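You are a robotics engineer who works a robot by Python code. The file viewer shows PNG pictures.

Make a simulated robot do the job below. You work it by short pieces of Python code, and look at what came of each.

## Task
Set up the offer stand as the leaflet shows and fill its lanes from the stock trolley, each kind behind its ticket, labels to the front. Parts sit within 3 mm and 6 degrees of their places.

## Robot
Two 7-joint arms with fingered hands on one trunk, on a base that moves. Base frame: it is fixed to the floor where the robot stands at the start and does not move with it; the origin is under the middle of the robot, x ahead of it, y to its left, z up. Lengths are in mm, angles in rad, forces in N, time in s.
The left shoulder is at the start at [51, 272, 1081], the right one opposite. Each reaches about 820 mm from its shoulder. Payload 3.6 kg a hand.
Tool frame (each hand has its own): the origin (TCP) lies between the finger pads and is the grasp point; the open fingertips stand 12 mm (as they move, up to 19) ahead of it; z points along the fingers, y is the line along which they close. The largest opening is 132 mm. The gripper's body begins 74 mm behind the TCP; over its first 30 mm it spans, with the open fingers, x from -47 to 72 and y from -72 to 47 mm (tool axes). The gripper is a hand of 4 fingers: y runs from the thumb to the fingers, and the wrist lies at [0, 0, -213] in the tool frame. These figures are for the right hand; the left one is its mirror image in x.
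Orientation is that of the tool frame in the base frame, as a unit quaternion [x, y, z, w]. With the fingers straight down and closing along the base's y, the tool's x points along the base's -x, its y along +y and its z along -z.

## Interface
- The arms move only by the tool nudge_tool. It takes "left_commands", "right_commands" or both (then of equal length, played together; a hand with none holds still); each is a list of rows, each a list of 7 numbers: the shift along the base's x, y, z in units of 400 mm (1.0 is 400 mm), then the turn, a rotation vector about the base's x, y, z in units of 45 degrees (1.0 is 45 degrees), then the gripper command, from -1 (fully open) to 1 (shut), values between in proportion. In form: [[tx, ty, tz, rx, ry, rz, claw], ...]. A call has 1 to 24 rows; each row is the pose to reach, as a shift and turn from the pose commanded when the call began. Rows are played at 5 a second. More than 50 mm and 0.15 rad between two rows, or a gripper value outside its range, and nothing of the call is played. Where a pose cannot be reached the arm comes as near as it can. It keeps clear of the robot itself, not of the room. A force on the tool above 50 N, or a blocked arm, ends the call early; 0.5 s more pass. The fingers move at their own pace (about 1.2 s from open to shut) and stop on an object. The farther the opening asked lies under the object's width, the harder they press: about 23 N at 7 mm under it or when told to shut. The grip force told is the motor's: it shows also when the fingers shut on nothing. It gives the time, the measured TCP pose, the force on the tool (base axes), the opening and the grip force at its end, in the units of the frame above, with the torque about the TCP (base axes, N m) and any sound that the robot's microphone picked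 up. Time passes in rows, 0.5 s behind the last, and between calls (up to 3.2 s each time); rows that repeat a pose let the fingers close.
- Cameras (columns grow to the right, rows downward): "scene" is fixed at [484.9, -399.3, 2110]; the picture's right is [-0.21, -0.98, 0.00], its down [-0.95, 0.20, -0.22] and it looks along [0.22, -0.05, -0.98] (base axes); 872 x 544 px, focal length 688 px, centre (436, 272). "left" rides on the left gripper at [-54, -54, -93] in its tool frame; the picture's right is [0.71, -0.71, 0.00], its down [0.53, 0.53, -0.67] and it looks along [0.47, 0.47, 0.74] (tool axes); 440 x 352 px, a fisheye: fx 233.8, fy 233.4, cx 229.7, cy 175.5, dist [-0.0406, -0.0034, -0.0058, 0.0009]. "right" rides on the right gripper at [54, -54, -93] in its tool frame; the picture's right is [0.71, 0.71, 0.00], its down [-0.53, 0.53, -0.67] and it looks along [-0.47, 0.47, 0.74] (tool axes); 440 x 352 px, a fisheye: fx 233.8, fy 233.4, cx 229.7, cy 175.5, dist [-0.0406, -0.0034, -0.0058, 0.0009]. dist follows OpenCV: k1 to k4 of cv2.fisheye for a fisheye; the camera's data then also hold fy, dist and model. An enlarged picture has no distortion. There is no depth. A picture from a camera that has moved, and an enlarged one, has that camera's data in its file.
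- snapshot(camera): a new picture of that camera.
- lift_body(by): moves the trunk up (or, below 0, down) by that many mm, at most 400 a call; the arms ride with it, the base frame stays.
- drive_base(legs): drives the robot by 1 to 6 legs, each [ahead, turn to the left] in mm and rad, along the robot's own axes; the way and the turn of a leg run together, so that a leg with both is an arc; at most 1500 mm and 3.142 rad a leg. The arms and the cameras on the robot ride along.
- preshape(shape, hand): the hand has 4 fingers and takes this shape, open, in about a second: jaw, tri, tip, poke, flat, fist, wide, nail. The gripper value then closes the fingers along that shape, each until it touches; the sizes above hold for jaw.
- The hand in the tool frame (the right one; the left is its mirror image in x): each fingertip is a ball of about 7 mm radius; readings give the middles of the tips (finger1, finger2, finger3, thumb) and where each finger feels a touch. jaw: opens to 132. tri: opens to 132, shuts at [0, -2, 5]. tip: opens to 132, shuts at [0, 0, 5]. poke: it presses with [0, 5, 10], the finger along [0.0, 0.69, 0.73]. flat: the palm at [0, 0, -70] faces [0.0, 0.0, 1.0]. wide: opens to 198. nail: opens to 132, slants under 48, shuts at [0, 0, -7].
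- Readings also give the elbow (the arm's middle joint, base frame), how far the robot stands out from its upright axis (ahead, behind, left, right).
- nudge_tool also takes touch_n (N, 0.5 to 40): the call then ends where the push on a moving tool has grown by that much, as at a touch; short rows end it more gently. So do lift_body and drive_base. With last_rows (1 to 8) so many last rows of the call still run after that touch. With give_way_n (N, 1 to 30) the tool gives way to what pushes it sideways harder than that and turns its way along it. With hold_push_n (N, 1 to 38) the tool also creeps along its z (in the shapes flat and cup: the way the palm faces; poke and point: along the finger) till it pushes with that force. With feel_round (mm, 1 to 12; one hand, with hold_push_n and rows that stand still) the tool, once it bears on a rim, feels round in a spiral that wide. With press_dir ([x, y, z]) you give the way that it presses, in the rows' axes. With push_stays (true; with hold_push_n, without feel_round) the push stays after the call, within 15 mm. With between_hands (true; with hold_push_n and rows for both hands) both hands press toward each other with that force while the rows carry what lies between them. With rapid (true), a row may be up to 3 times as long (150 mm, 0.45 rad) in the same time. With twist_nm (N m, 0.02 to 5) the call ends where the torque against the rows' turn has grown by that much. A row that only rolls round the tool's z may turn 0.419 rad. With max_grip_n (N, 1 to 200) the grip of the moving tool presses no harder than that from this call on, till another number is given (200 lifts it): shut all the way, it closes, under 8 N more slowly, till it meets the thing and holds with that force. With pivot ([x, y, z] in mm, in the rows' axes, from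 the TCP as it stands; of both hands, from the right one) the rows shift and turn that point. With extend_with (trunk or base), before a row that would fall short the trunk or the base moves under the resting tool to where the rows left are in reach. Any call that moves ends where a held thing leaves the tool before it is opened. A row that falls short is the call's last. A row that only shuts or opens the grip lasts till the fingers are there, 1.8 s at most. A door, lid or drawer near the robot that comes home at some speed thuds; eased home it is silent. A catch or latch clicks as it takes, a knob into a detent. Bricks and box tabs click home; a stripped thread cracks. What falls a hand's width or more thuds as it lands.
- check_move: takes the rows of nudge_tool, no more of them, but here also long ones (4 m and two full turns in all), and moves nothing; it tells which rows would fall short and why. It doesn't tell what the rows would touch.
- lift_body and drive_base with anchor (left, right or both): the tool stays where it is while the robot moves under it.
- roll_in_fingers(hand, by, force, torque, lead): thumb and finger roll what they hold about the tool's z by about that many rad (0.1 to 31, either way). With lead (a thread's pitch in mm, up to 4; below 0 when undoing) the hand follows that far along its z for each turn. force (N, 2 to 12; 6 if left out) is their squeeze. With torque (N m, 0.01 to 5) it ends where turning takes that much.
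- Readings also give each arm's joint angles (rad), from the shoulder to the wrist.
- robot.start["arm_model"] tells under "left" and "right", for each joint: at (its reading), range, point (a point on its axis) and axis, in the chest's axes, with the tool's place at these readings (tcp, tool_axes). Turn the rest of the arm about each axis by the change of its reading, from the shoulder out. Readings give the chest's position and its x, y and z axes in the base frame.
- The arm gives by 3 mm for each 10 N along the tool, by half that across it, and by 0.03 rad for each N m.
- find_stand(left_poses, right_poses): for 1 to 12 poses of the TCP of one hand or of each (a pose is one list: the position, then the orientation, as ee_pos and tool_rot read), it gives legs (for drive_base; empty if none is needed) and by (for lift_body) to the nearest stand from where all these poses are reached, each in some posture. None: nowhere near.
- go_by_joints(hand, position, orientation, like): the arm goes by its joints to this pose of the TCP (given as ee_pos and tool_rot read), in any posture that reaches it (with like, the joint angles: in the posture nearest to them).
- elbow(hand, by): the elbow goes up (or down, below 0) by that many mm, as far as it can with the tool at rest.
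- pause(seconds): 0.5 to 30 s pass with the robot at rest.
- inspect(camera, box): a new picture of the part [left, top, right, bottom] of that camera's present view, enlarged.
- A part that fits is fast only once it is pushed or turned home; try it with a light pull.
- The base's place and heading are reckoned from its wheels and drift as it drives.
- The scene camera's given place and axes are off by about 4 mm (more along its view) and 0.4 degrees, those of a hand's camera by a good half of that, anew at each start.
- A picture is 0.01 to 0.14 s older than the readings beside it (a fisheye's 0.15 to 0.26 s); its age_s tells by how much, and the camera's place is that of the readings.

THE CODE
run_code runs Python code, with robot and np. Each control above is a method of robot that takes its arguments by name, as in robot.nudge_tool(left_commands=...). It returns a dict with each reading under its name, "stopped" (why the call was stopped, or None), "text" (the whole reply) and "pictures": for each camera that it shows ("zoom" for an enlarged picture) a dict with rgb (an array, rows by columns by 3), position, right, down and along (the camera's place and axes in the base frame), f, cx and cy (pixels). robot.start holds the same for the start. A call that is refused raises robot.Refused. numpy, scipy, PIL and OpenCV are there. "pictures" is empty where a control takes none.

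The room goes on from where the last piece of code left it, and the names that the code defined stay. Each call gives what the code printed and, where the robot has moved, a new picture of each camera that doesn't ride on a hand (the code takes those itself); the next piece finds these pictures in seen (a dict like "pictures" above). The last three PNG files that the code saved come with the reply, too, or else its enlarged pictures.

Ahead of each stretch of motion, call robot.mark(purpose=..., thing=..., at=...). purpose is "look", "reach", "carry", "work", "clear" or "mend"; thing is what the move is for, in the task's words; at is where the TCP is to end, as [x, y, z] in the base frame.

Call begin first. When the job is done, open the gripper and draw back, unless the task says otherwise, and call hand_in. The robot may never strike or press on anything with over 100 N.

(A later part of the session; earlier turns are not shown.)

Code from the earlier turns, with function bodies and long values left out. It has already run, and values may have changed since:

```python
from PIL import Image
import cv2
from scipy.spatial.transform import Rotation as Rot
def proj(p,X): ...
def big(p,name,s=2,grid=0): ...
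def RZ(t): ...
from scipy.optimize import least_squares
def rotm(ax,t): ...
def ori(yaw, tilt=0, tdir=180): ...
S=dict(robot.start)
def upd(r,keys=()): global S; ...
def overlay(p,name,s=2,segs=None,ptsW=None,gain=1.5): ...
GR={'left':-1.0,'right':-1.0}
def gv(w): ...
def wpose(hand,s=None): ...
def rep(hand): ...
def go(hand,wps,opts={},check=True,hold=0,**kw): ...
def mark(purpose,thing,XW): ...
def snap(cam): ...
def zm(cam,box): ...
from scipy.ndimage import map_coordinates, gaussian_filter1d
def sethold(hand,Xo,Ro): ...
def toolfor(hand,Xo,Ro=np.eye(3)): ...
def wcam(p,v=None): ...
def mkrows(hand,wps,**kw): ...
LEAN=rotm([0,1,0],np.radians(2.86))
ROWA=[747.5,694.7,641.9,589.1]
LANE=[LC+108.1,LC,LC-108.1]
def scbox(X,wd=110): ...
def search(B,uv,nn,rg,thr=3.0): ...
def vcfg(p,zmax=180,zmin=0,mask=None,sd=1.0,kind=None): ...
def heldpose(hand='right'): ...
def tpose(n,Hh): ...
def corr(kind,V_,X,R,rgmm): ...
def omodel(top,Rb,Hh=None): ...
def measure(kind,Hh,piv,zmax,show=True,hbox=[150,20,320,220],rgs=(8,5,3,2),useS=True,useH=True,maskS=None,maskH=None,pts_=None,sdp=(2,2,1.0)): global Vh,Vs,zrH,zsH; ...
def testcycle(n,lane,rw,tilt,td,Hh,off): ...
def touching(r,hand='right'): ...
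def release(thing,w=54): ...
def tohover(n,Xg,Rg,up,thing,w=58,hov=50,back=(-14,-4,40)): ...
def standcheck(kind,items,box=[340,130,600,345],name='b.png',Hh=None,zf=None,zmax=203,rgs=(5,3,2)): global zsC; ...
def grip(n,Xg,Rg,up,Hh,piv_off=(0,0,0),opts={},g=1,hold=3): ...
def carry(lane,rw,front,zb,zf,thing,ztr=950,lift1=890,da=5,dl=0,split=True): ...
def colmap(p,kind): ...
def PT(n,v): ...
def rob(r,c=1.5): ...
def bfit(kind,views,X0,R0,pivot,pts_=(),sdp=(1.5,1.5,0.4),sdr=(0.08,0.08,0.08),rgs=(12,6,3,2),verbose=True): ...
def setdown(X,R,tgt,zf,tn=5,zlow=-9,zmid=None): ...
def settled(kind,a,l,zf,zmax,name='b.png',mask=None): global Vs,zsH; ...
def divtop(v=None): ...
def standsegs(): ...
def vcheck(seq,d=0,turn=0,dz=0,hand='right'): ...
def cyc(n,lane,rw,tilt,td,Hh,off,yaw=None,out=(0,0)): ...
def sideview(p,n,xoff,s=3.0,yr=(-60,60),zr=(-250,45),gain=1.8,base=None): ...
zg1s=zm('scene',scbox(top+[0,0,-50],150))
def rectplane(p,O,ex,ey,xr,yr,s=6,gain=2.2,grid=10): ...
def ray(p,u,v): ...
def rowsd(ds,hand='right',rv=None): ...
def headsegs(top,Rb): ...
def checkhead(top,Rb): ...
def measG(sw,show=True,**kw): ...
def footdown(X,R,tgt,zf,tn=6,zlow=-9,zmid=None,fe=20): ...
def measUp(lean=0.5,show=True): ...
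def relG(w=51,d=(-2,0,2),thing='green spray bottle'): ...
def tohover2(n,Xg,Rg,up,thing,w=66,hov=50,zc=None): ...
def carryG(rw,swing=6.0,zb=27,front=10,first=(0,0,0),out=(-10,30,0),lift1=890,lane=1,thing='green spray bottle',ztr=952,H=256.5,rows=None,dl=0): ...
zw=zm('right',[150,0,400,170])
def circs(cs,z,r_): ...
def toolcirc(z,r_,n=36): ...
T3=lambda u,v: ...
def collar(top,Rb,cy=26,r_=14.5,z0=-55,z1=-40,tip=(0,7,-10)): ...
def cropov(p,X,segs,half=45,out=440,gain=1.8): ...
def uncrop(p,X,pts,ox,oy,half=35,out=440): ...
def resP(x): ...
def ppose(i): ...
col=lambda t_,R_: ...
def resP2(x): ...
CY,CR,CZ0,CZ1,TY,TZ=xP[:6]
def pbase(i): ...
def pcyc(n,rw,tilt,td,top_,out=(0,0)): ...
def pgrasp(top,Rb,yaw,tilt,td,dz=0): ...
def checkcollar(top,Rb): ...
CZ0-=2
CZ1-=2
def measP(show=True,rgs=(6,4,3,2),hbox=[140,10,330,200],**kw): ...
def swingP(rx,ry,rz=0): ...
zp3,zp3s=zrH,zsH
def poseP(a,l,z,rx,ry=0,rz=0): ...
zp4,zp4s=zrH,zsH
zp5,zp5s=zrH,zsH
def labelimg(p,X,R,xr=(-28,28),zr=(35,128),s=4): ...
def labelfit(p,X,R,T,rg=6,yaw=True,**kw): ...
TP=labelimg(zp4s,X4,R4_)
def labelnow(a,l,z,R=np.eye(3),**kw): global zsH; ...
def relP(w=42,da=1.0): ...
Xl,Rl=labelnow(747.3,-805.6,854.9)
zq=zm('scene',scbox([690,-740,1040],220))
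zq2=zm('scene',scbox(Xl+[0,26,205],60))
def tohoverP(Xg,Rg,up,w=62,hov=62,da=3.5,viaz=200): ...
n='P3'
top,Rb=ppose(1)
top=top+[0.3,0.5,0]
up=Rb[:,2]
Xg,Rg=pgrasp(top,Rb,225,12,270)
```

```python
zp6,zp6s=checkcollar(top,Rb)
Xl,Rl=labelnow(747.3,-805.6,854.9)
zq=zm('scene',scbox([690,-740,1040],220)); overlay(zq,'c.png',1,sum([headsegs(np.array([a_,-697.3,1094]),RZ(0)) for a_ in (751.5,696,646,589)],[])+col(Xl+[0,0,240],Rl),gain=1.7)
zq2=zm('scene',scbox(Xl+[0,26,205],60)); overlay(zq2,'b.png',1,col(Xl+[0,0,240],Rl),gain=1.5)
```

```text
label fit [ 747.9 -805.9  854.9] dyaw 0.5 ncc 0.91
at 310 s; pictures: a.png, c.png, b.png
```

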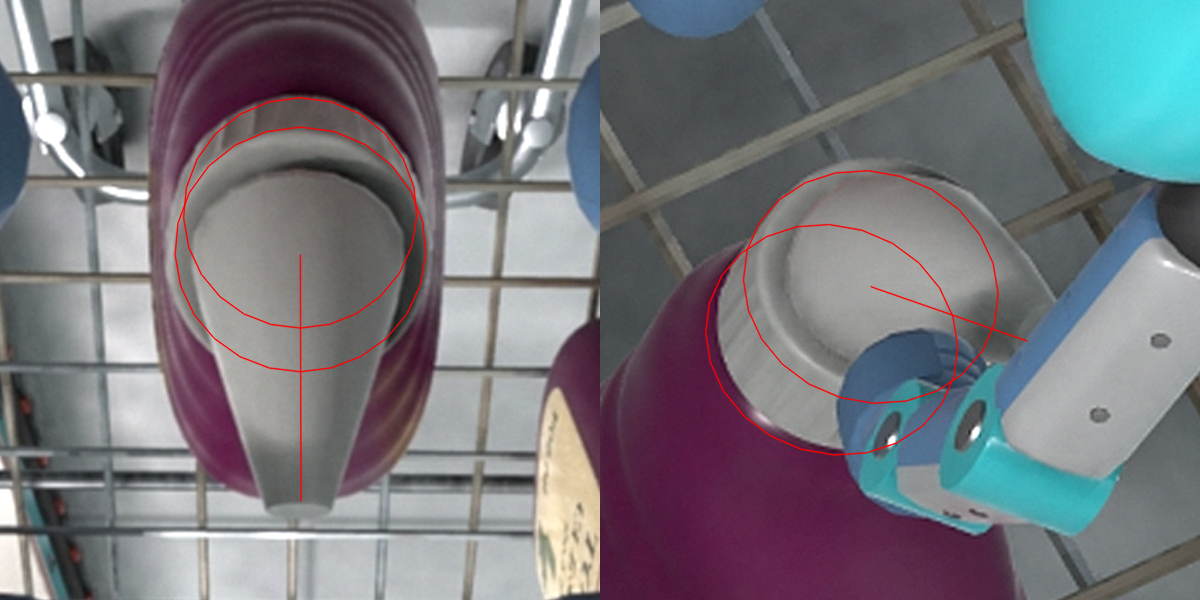

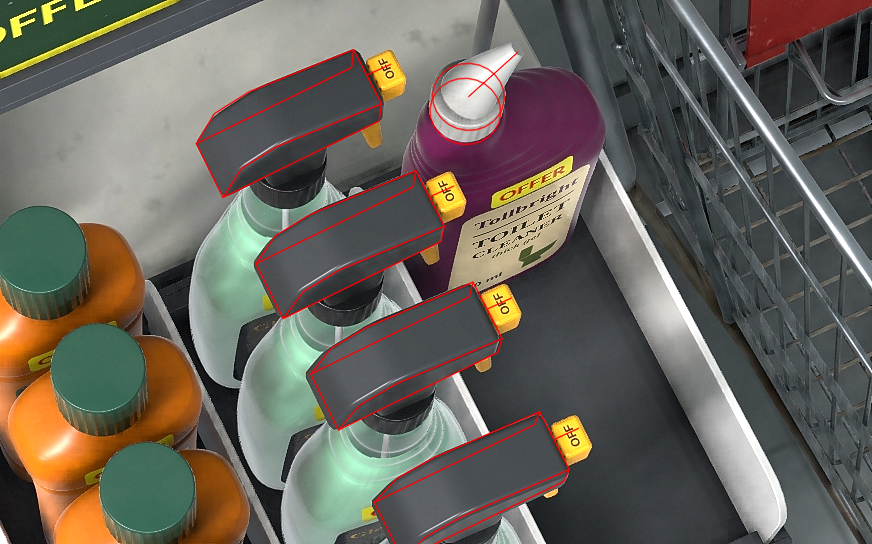

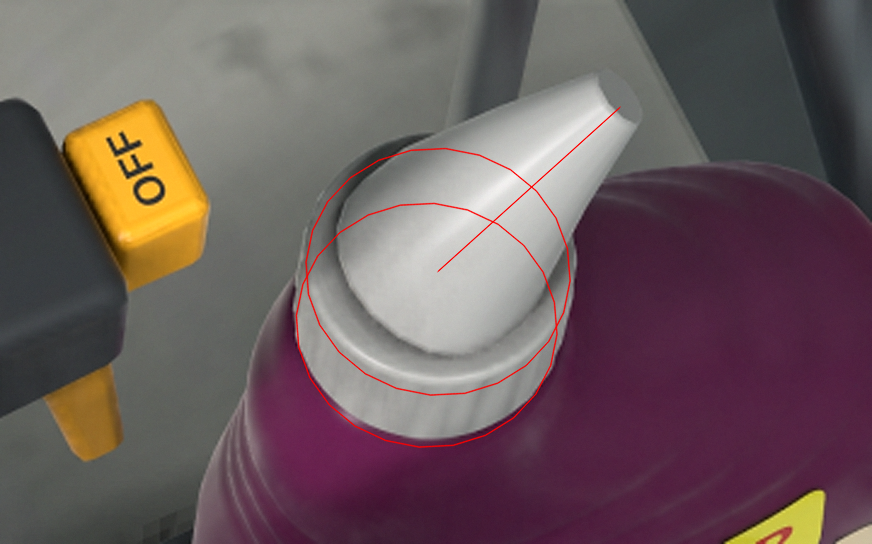

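```python
Xg,Rg=pgrasp(top,Rb,225,12,270,dz=1.2)
r=grip(n,Xg,Rg,up,240)
sethold('right',top-Rb[:,2]*240,Rb); pivP=np.array([0,CY,240+(CZ0+CZ1)/2+1.2])
def carryP(a,yaw,tilt=4.9,first=(0,0,0),out=(0,30,0),zb=936,dl=-2,lift1=890):
    X,Ro=heldpose(); u=LEAN[:,2]; f=np.array(first,float)
    Rs=ori(yaw,tilt,270); P=np.array([a,LANE[2]+dl,zb])+rotm([1,0,0],np.radians(0.8))@pivP; T=P-Rs[:,2]*5
    mark('carry','purple bottle',T+[0,0,854.5-zb])
    A0=X+u*45+f; A1=X+u*((lift1-X[2])/u[2])+f; A2=X+u*((958-X[2])/u[2])+np.array(out)+f
    w=[toolfor('right',A0,Ro),toolfor('right',A1,Ro),toolfor('right',A2,Ro),(T+[-4,-45,14],Rs),(T,Rs)]
    k=len(mkrows('right',w,step=45,rstep=0.14,blend=30)); print('rows',k)
    if k<=24: return go('right',w,step=45,rstep=0.14,blend=30)
    go('right',w[:-1],step=45,rstep=0.14,blend=30); return go('right',w[-1:],step=20)
r=carryP(ROWA[1]-6,225)
```

```text
right W [  652.  -1150.2   791.2] yaw 136.60 zaxis [ 157.    4. -988.] F [0.3 0.2 0.7] M [15. 17. 30.] w 62.0 gf 0.1 t 311.9
right W [  651.8 -1150.5   790.7] yaw 136.58 zaxis [ 154.    6. -988.] F [-0.  -0.4  0. ] M [-34. 112.   0.] w 27.2 gf 23.1 t 314.5
   left_mean force: [0.0, -0.24, 0.0]
   right_mean force: [-0.02, -0.14, 0.29]
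   right_touch: [[16.1, 0.1, 4.2], [0.1, 16.5, 5.2], [-15.0, 0.3, 6.2], [0.8, -14.9, 3.7]]
rows 21
right W [ 689.4 -784.8 1141.4] yaw -135.15 zaxis [   3.   88. -996.] F [-0.3  0.3 -6.1] M [ 70.  -8. -20.] w 26.5 gf 22.4 t 319.9
   right_touch: [[15.0, -0.9, 3.7], [-0.2, 17.5, 4.7], [-15.7, 0.8, 4.6], [0.2, -12.5, 4.0]]
at 320 s; pictures: scene
```

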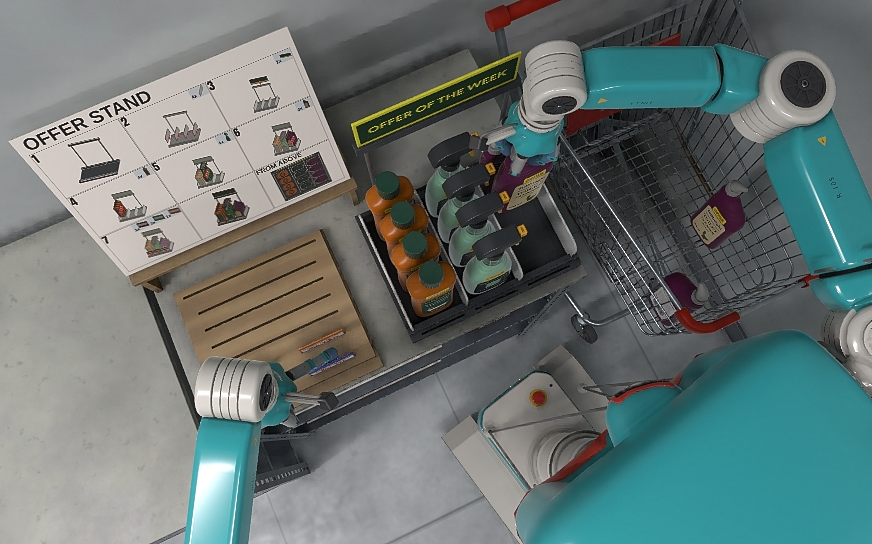

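```python
swingP(5,0)
X1,R1_=measP(rgs=(12,8,5,3,2))
```

```text
pred [ 689.7 -793.2  934.9] [5. 0. 0.]
base [ 689.2 -799.4  935.2] rpy [3.2, 0.7, 1.1] grip shift [ 1.8  0.1 -0.1] n [16, 76] med res 0.39
at 320 s; pictures: a.png, b.png
```

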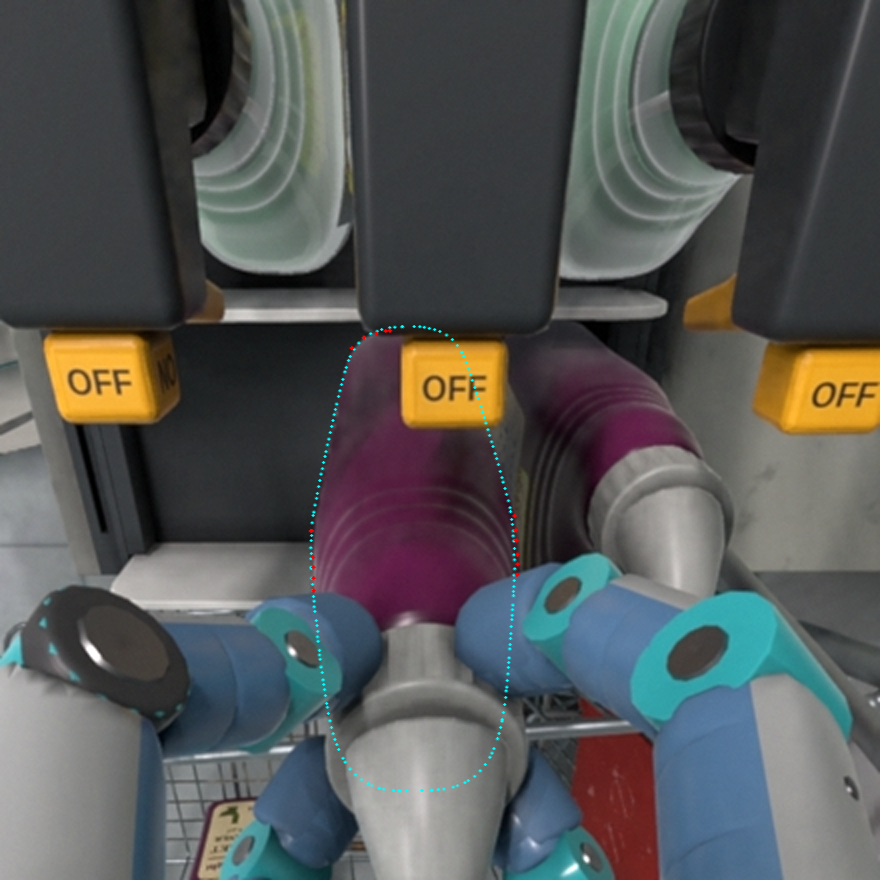

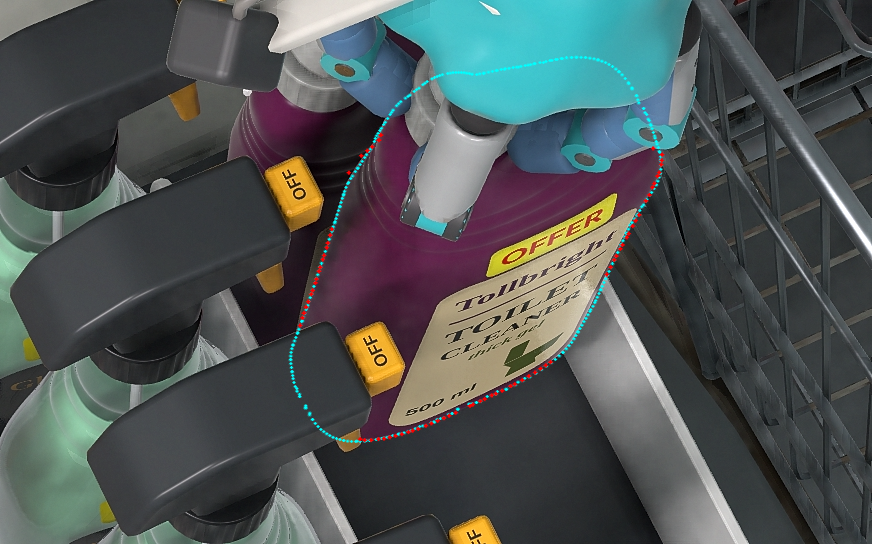

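```python
from scipy.optimize import minimize
def labelpose(rx,ry,rz=0,pic=None,sdp=1.0,**kw):
    global zsH
    p,R=wpose('right'); P0=p+R[:,2]*5+np.array([0.5,-0.4,0])
    E=lambda x:Rot.from_euler('xyz',x[:3],degrees=True).as_matrix()
    if pic is None: zsH=zm('scene',scbox(P0-[0,26,130],150)); pic=zsH
    def ncc(x):
        R_=E(x); im=labelimg(pic,P0+np.r_[x[3:5],0]-R_@pivP,R_,**kw); return np.sum(im*TP)/np.sqrt(np.sum(im*im)*np.sum(TP*TP))
    f=lambda x:-ncc(x)+0.002*np.sum((np.array(x[3:5])/sdp)**2)
    best=min((f(np.array([rx+i,ry+j,rz,0,0])),rx+i,ry+j) for i in np.arange(-4,4.1,0.5) for j in np.arange(-2.5,2.6,0.25))
    x0=np.array([best[1],best[2],rz,0,0.]); o=minimize(f,x0,method='Nelder-Mead',options=dict(xatol=0.01,fatol=1e-5,maxfev=900,initial_simplex=x0+np.vstack([np.zeros(5),np.diag([.4,.3,1,.7,.7])])))
    x=o.x; R_=E(x); X=P0+np.r_[x[3:5],0]-R_@pivP; print('base',X,'rpy',np.round(x[:3],1),'piv shift',np.round(x[3:],1),'ncc %.2f'%ncc(x)); sethold('right',X,R_); return X,R_
X1,R1_=labelpose(3.2,0.3,1)
```

```text
base [ 689.9 -800.8  934. ] rpy [2.9 0.9 1.5] piv shift [ 2.5 -0.1] ncc 0.97
at 320 s; pictures: 695_zoom.png
```

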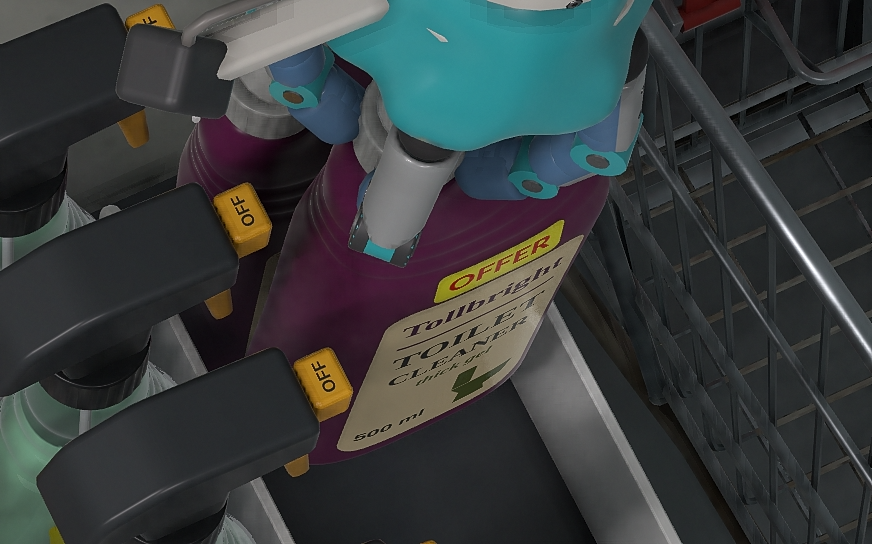

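```python
def descendP(X,R,a,rx=1.6,zend=861,sag=0.27,tn=3,da=-2):
    sethold('right',X,R); e=Rot.from_matrix(R).as_euler('xyz',degrees=True); s=max(0,e[0]-rx)*sag/(1-sag)
    l=LANE[2]-np.radians(s)*200+0.3; z0=X[2]
    w=[poseP(a+da,l,z0-3,rx-s),poseP(a+da,l,900,rx-s),poseP(a+da*0.5,l,zend+12,rx-s),poseP(a,l,zend,rx-s)]
    rows=mkrows('right',w[:1],step=4,rstep=0.015,ease=False)
    allr=mkrows('right',w,step=8,blend=0,ease=False); zs_=rows[-1][2]
    rows+=[q for q in allr if q[2]<zs_-0.005]; rows+=[rows[-1]]
    r=upd(robot.nudge_tool(right_commands=rows,touch_n=tn)); rep('right'); return r
X1=np.array([689.6,-800.3,934.3]); R1_=Rot.from_euler('xyz',[3.0,0.7,1.3],degrees=True).as_matrix()
r=descendP(X1,R1_,694.5)
```

```text
right W [ 690.1 -783.9 1070.5] yaw -136.23 zaxis [  15.   62. -998.] F [ 0.3 -0.1 -6.4] M [134.  38.  30.] w 26.1 gf 22.6 t 324.3
   right_touch: [[14.9, -0.5, 4.2], [-0.7, 16.2, 4.9], [-15.7, 0.5, 4.9], [-0.4, -14.2, 4.2]]
at 324 s; pictures: scene
```

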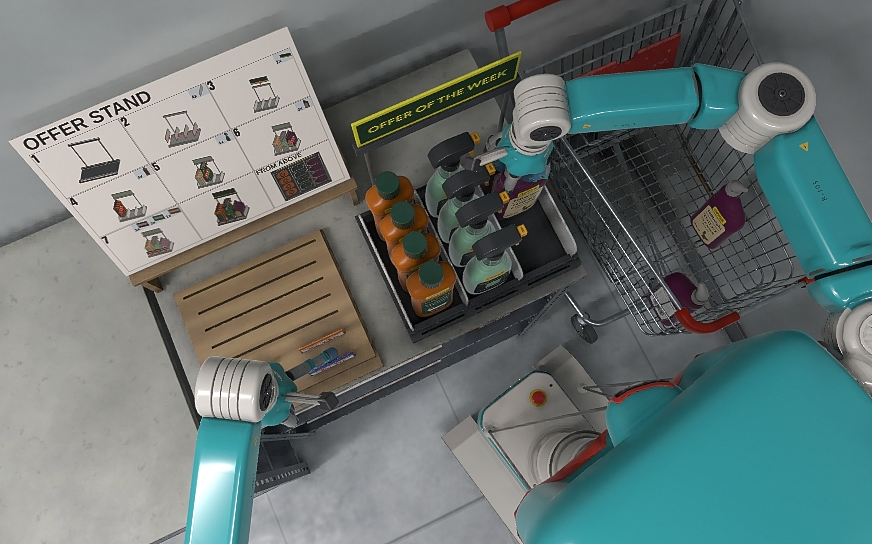

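```python
X1,R1_=labelpose(1.6,0,0)
big(snap('right'),'a.png')
```

```text
base [ 694.2 -804.9  863.6] rpy [ 1.3 -0.5 -1.3] piv shift [2.2 0.5] ncc 0.96
at 324 s; pictures: a.png
```

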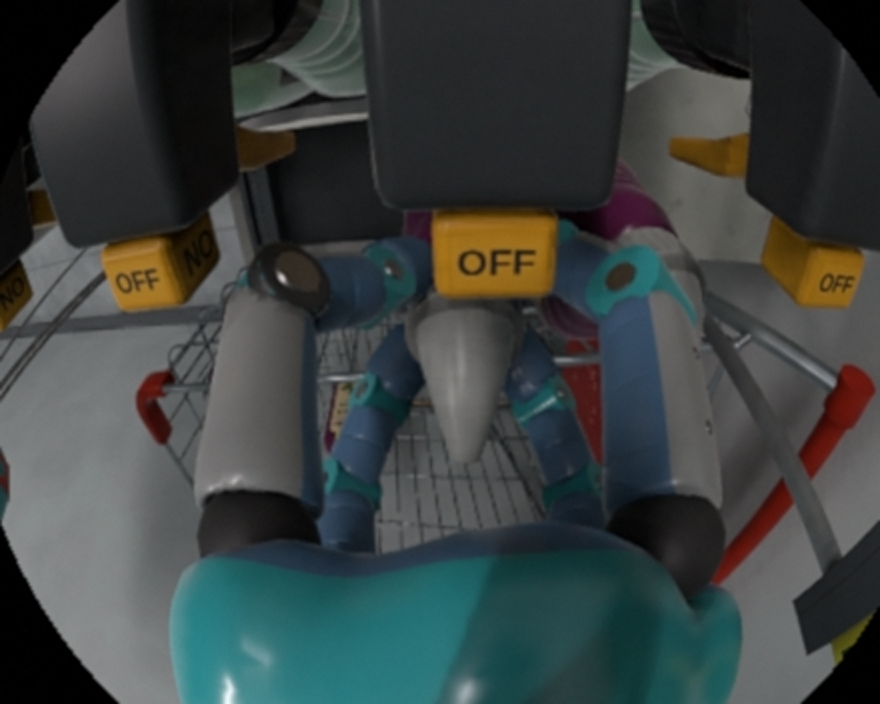

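```python
def touchdown(dx,dy,h,tn=6):
    zs=list(np.arange(-3,-h-7,-2.7)); r=upd(robot.nudge_tool(right_commands=rowsd([[dx,dy,z] for z in zs]),touch_n=tn)); rep('right'); return r
r=touchdown(0.5,-0.7,9)
```

```text
STOPPED: stopped in row 5 (right hand): the force on the tool changed by as much as was asked; the commanded pose now lies on the row's line, as far along as the tool got
right W [ 691.5 -786.  1058.7] yaw -136.14 zaxis [  11.   59. -998.] F [-0.   0.6 -2.9] M [ 80.  31. -20.] w 26.1 gf 23.0 t 326.3
   right_touch: [[15.8, 0.2, 4.1], [-0.8, 16.0, 4.5], [-14.1, 0.4, 5.6], [0.1, -14.1, 3.9]]
at 326 s; pictures: scene
```

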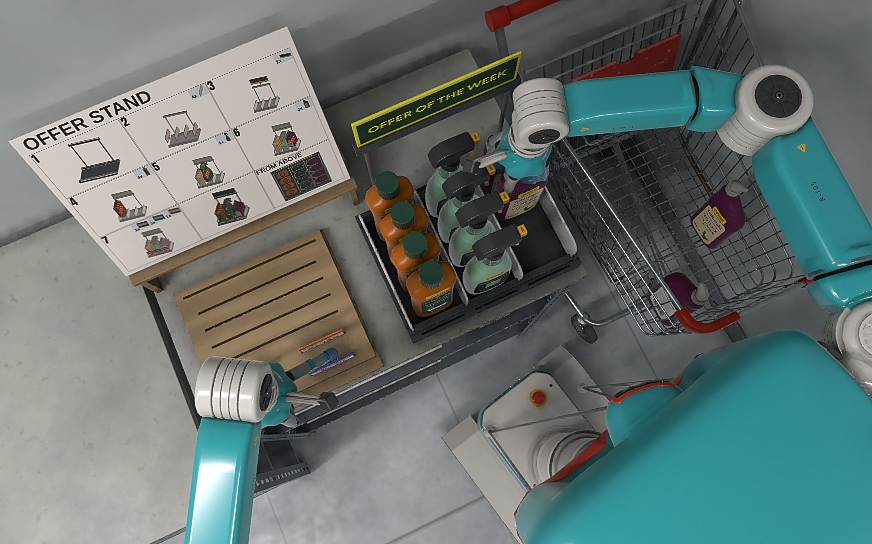

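```python
X1,R1_=labelpose(1.3,0,0)
```

```text
base [ 693.3 -811.1  852.5] rpy [-0.3 -0.1 -1.3] piv shift [1.7 2.2] ncc 0.96
at 326 s; pictures: 702_zoom.png
```

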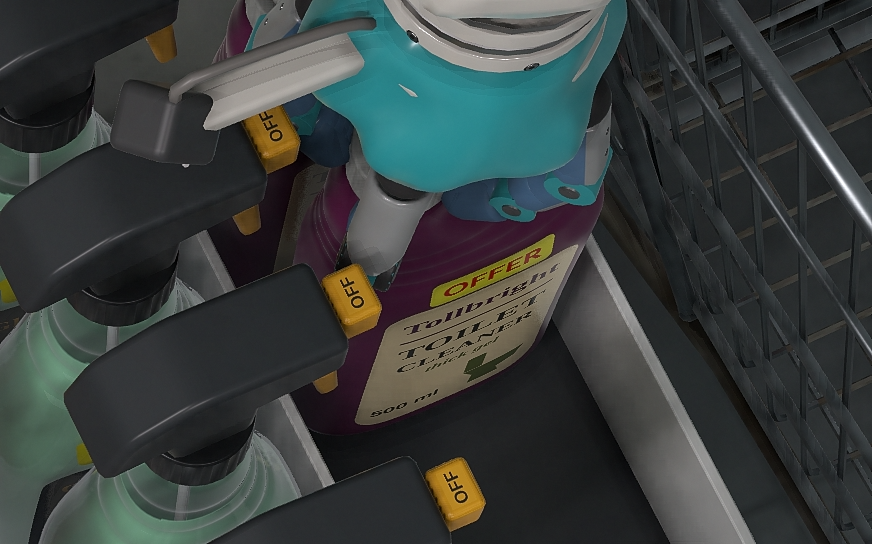

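```python
r=upd(robot.nudge_tool(right_commands=rowsd([[0.3,0.7,2],[1.5,3.5,3],[1.8,4.6,3],[1.8,4.6,1.2],[1.8,4.6,-0.8],[1.8,4.6,-0.8]]))); rep('right')
```

```text
right W [ 693.6 -780.6 1060.7] yaw -136.14 zaxis [  13.   59. -998.] F [ 0.9  1.3 -0.3] M [ 75.  12. -10.] w 26.1 gf 23.3 t 328.0
   right_touch: [[16.4, 0.3, 5.5], [0.3, 15.4, 4.1], [-13.5, -1.1, 5.0], [0.3, -13.7, 3.8]]
at 328 s; pictures: scene
```

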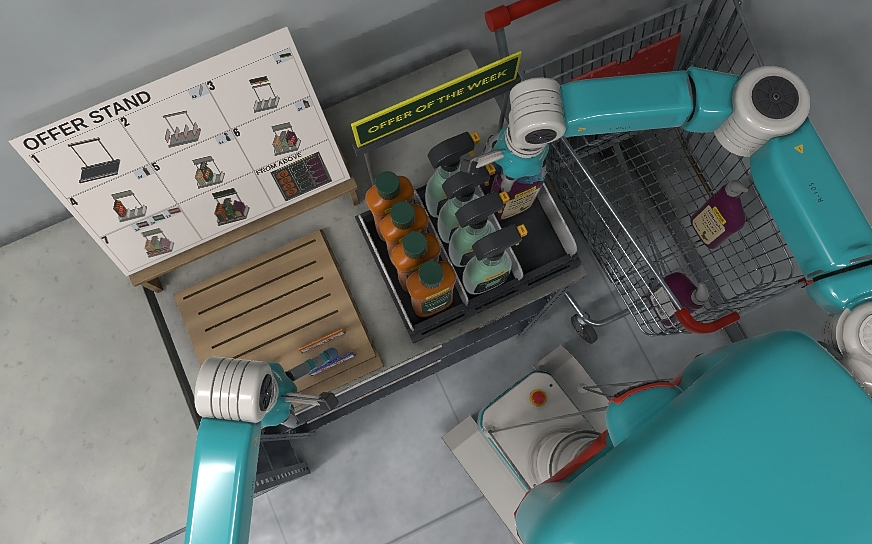

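```python
X1,R1_=labelpose(0.5,0,-1)
Xl,Rl=labelnow(694.5,-805.6,854.9,RZ(np.radians(-1)))
```

```text
base [ 696.2 -803.4  854.1] rpy [ 0.6 -0.4 -1.4] piv shift [1.2 1.4] ncc 0.97
label fit [ 695.3 -804.1  854.9] dyaw -0.4 ncc 0.89
at 328 s; pictures: 705_zoom.png, 706_zoom.png
```

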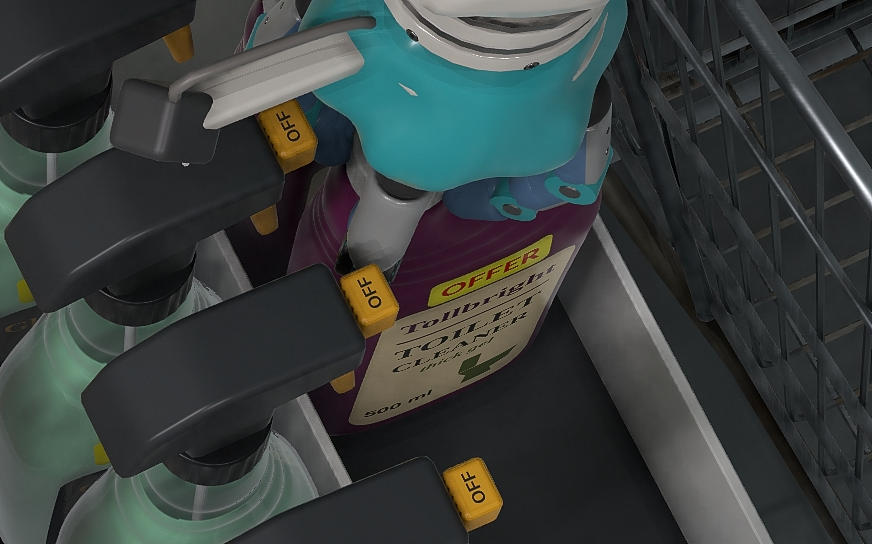

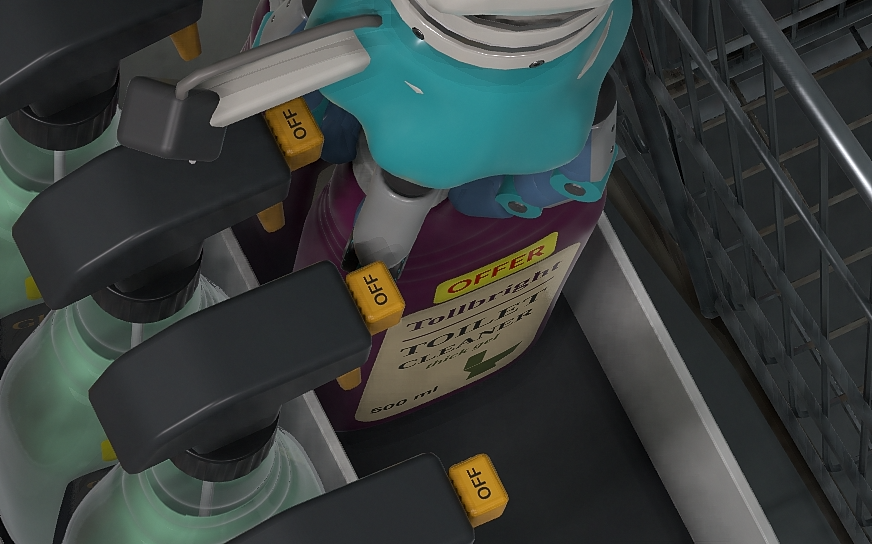

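```python
r=relP(w=41,da=0.8)
n='P2'; top,Rb=ppose(2); up=Rb[:,2]
Xg,Rg=pgrasp(top,Rb,225,12,270,dz=1.2)
r=tohoverP(Xg,Rg,up,da=0.7)
```

```text
right W [ 695.2 -784.1 1057.2] yaw -136.14 zaxis [  16.   58. -998.] F [ 0.7  1.  -0.8] M [ -5. -19. -20.] w 41.7 gf 0.1 t 330.6
   right_touch: [[22.0, -1.0, 5.3], -, -, -]
Traceback (most recent call last):
  File "code208", line 1, in <module>
    r=relP(w=41,da=0.8)
  File "code195", line 4, in relP
    assert not touching(r),r['right_touch']
           ^^^^^^^^^^^^^^^
AssertionError: [[22.0, -1.0, 5.3], None, None, None]
at 331 s; pictures: scene
```

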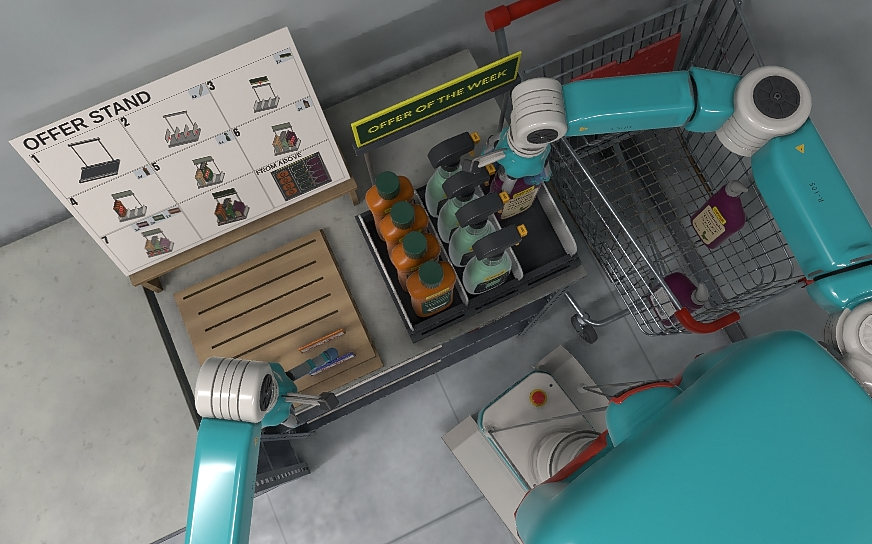

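```python
Xl,Rl=labelnow(694.5,-805.6,854.9,RZ(np.radians(-1)))
zz=zm('right',[100,90,360,300]); overlay(zz,'a.png',2,col(Xl+[0,0,241.5],Rl),gain=2)
p,R=wpose('right'); print(np.array(S['right_fingertips'])@R.T+p-(Xl+Rl@[0,CY,240+(CZ0+CZ1)/2+1.5]))
```

```text
label fit [ 696.4 -802.5  854.9] dyaw -0.3 ncc 0.90
[[ 19.   12.4  -2.7]
 [ 17.1 -27.   -5. ]
 [-21.5 -25.9  -5.6]
 [-20.8  12.1  -3.1]]
at 331 s; pictures: a.png
```

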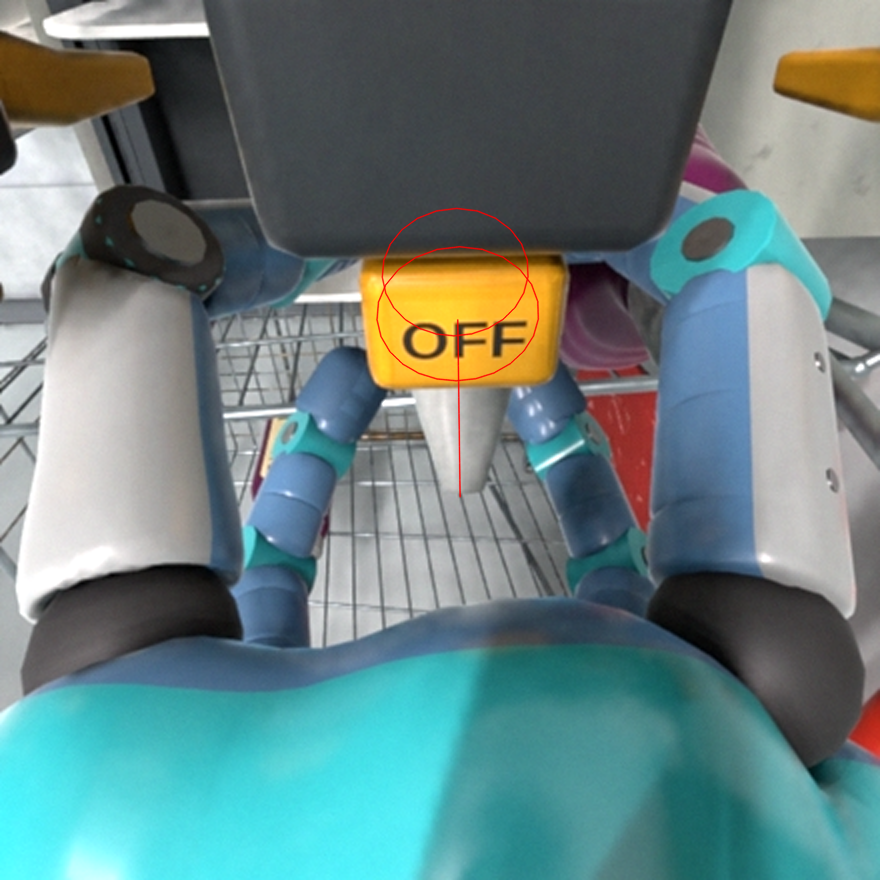

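```python
def capfit(pics,c0,z0=1096,r0=18.6):
    # edge points of the caps' top faces, far side only in each view (silhouette of the top rim)
    obs=[]
    for p_,idx in pics:
        c=wcam(p_); rgb=cv2.GaussianBlur(np.asarray(p_['rgb']).astype(np.float32),(0,0),0.8)
        B=np.clip((rgb[...,1]-rgb[...,0])/(rgb.sum(2)+15)*300,-5,25)
        for i in idx:
            C=np.r_[c0[i],z0]; az=np.arctan2(*(C-c['position'])[1::-1])
            th=az+np.radians(np.arange(-85,86,5)); P=C+r0*np.stack([np.cos(th),np.sin(th),0*th],1); P2=C+(r0+1)*np.stack([np.cos(th),np.sin(th),0*th],1)
            uv=proj(c,P); d=proj(c,P2)-uv; ts=np.arange(-3,3.01,0.1)
            for q,dd in zip(uv,d):
                L=q+ts[:,None]*dd
                if L.min()<2 or L[:,0].max()>B.shape[1]-3 or L[:,1].max()>B.shape[0]-3: continue
                v=cv2.remap(B,L[:,:1].astype(np.float32),L[:,1:].astype(np.float32),cv2.INTER_LINEAR)[:,0]
                if v[:8].mean()-v[-8:].mean()<10: continue
                g=-np.gradient(gaussian_filter1d(v,1.5)); k=np.argmax(g); obs.append((i,)+ray(c,*L[k]))
    def res(x):
        o=[]
        for i,O,d in obs: P=O+d*(x[8]-O[2])/d[2]; o.append(np.hypot(P[0]-x[2*i],P[1]-x[2*i+1])-x[9])
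        return np.r_[np.array(o)/0.3,(x[8]-z0)/1.5,(x[9]-r0)/0.2]
    s=least_squares(res,np.r_[np.ravel(c0),z0,r0],loss='soft_l1'); print(len(obs),np.round(s.x,1),'med',np.median(np.abs(s.fun))*0.3); return s.x
c0=np.array([(750,-589.4),(696,-590.2),(644,-587.4),(591,-590)])
zoA=zm('scene',scbox([722,-589,1096],100)); zoB=zm('scene',scbox([617,-589,1096],100))
x1=capfit([(zoA,[0,1]),(zoB,[2,3])],c0)
x2=capfit([(zoA,[0,1]),(zoB,[2,3]),(zw,[0,1,2,3])],c0)
for i in range(4): 
    zz=zm('scene',scbox([x2[2*i],x2[2*i+1],930],150))
    bfit('O',[vcfg(zz,zmax=200,zmin=100 if i<3 else 0,sd=1.5)],np.array([x2[2*i],x2[2*i+1],855.]),np.eye(3),[0,0,0],sdp=(1,1,1),sdr=(0.001,0.001,0.1),rgs=(4,3,2))
zc=zm('scene',scbox([668,-589,1050],230)); overlay(zc,'a.png',2,circs(x2[:8].reshape(4,2),x2[8],x2[9])+standsegs(),gain=1.6)
```

```text
140 [ 749.8 -589.7  695.6 -590.5  643.7 -587.6  591.  -590.3 1095.9   18.4] med 0.035385653214724755
183 [ 749.2 -589.5  695.1 -590.3  643.2 -587.5  590.5 -590.2 1097.6   18.3] med 0.06634693989151685
base [ 748.6 -589.2  854.9] rpy [-0.0, -0.0, -0.4] grip shift [-0.6  0.3 -0.1] n [58] med res 0.37
base [ 694.8 -590.3  854.9] rpy [-0.0, -0.0, -0.9] grip shift [-0.3  0.1 -0.1] n [35] med res 0.38
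base [ 643.1 -587.3  855.1] rpy [-0.0, -0.0, -0.2] grip shift [-0.1  0.2  0.1] n [43] med res 0.80
base [ 589.2 -590.   855.1] rpy [-0.0, 0.0, 1.5] grip shift [-1.4  0.2  0.1] n [106] med res 0.44
at 331 s; pictures: a.png
```

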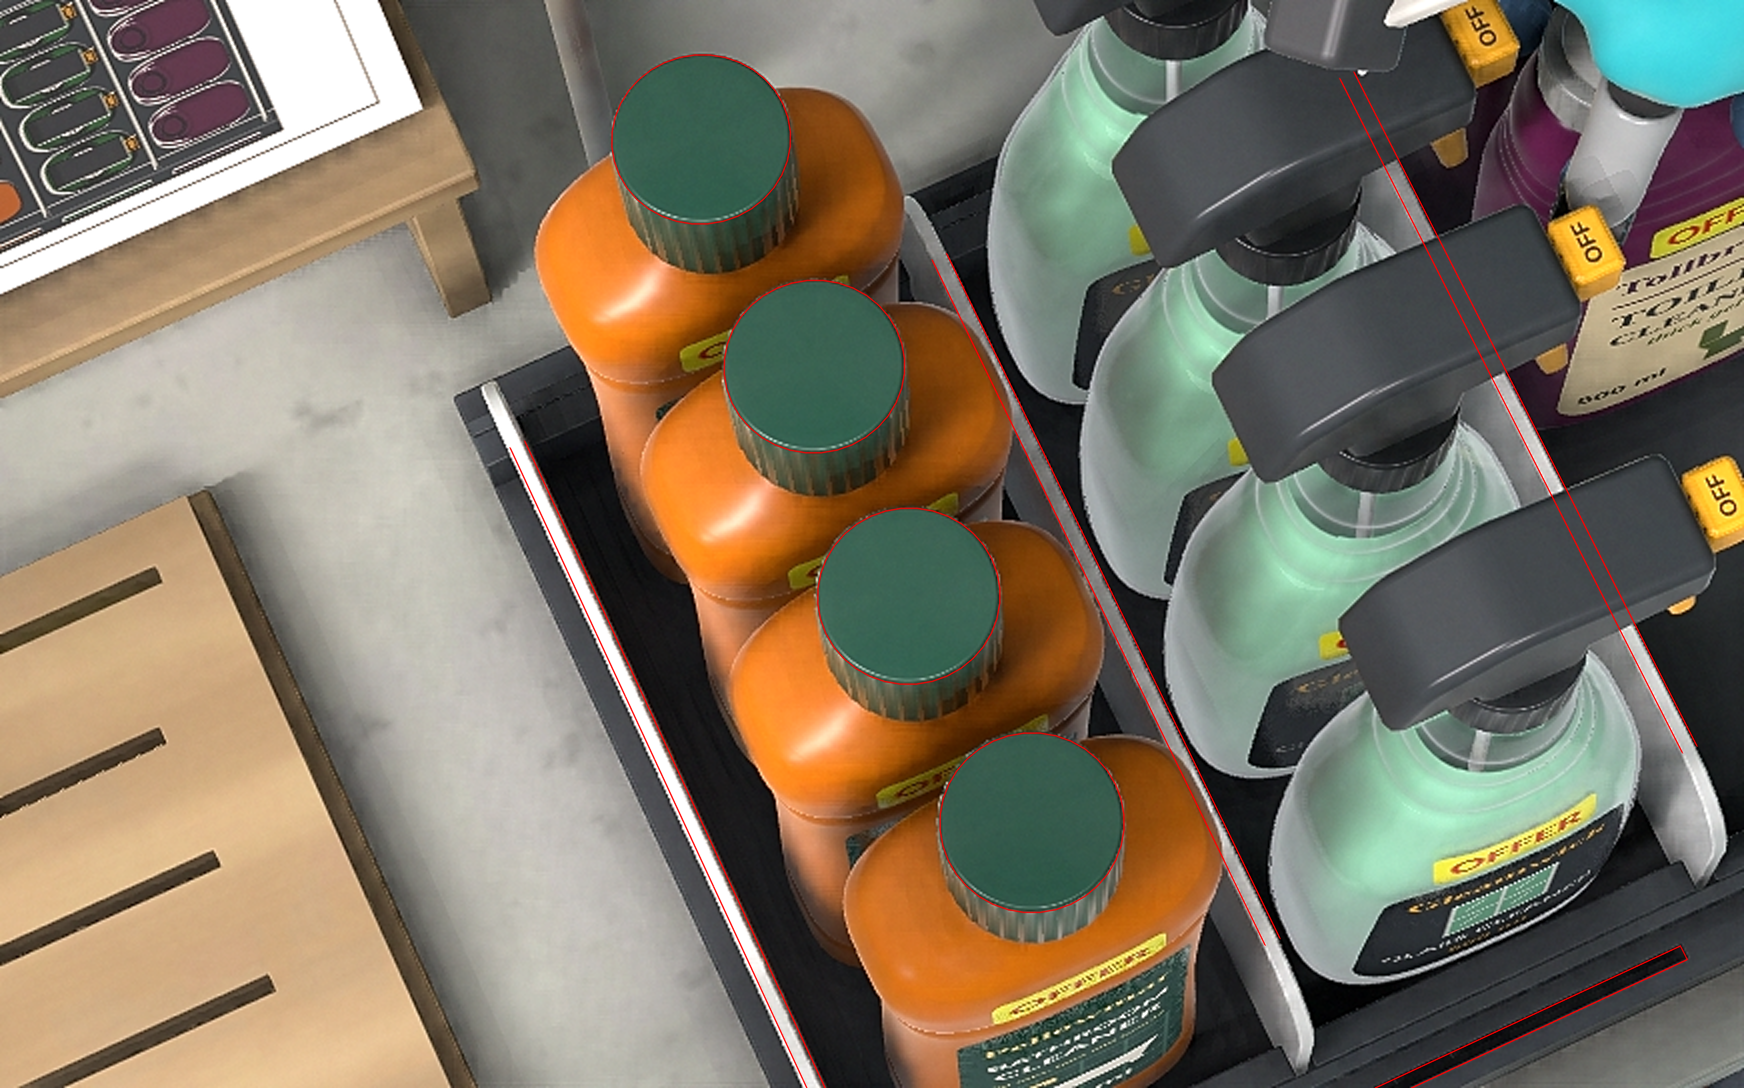

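```python
def offctr(p_,X,half=9,show=None):
    # centre of the dark lettering on the nozzle's top, rectified on a level plane through X
    s=12; xs=np.arange(-half,half,1/s); A,L=np.meshgrid(xs,xs); P=X+np.stack([A,L,0*A],-1).reshape(-1,3); c=wcam(p_)
    uv=proj(c,P).reshape(A.shape+(2,)).astype(np.float32); im=cv2.remap(np.asarray(p_['rgb']),uv[...,0],uv[...,1],cv2.INTER_CUBIC)
    return im
rowsI=[]
zq=zm('scene',scbox([670,-738,1122],210))
for a_ in (751.5,696,646):
    ims=[]
    for q in (zq_ for zq_ in (zg1s,)): pass
    for q in (zq2 if a_>740 else zq,zp3,zp4,zp5):
        im=offctr(q,np.array([a_,-738.5,1123.5])).copy(); im[108,:]=(255,0,0); im[:,108]=(255,0,0); ims.append(im)
    rowsI.append(np.hstack(ims))
Image.fromarray(np.vstack(rowsI)).resize((1296,972),Image.BICUBIC).save('a.png')
for q in (zp3,zp4,zp5): print(wcam(q)['position'])
ims=[]
for q in (zp3,zp4):
    sg=[]
    for i in range(2,4):
        l_=LANE[0]+54.05-108.1*i
        for a_ in (553.7,782.9): sg+=[(np.array([a_,l_-6,910]),np.array([a_,l_+6,910]))]
    sg+=[(np.array([776,-860,872]),np.array([776,-750,872]))]+standsegs()
    overlay(q,'b.png' if q is zp3 else 'c.png',2,sg)
```

```text
[ 685.9 -751.3 1255.5]
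[ 722.3 -712.3 1234.8]
[ 735.1 -710.9 1162.7]
at 331 s; pictures: a.png, b.png, c.png
```

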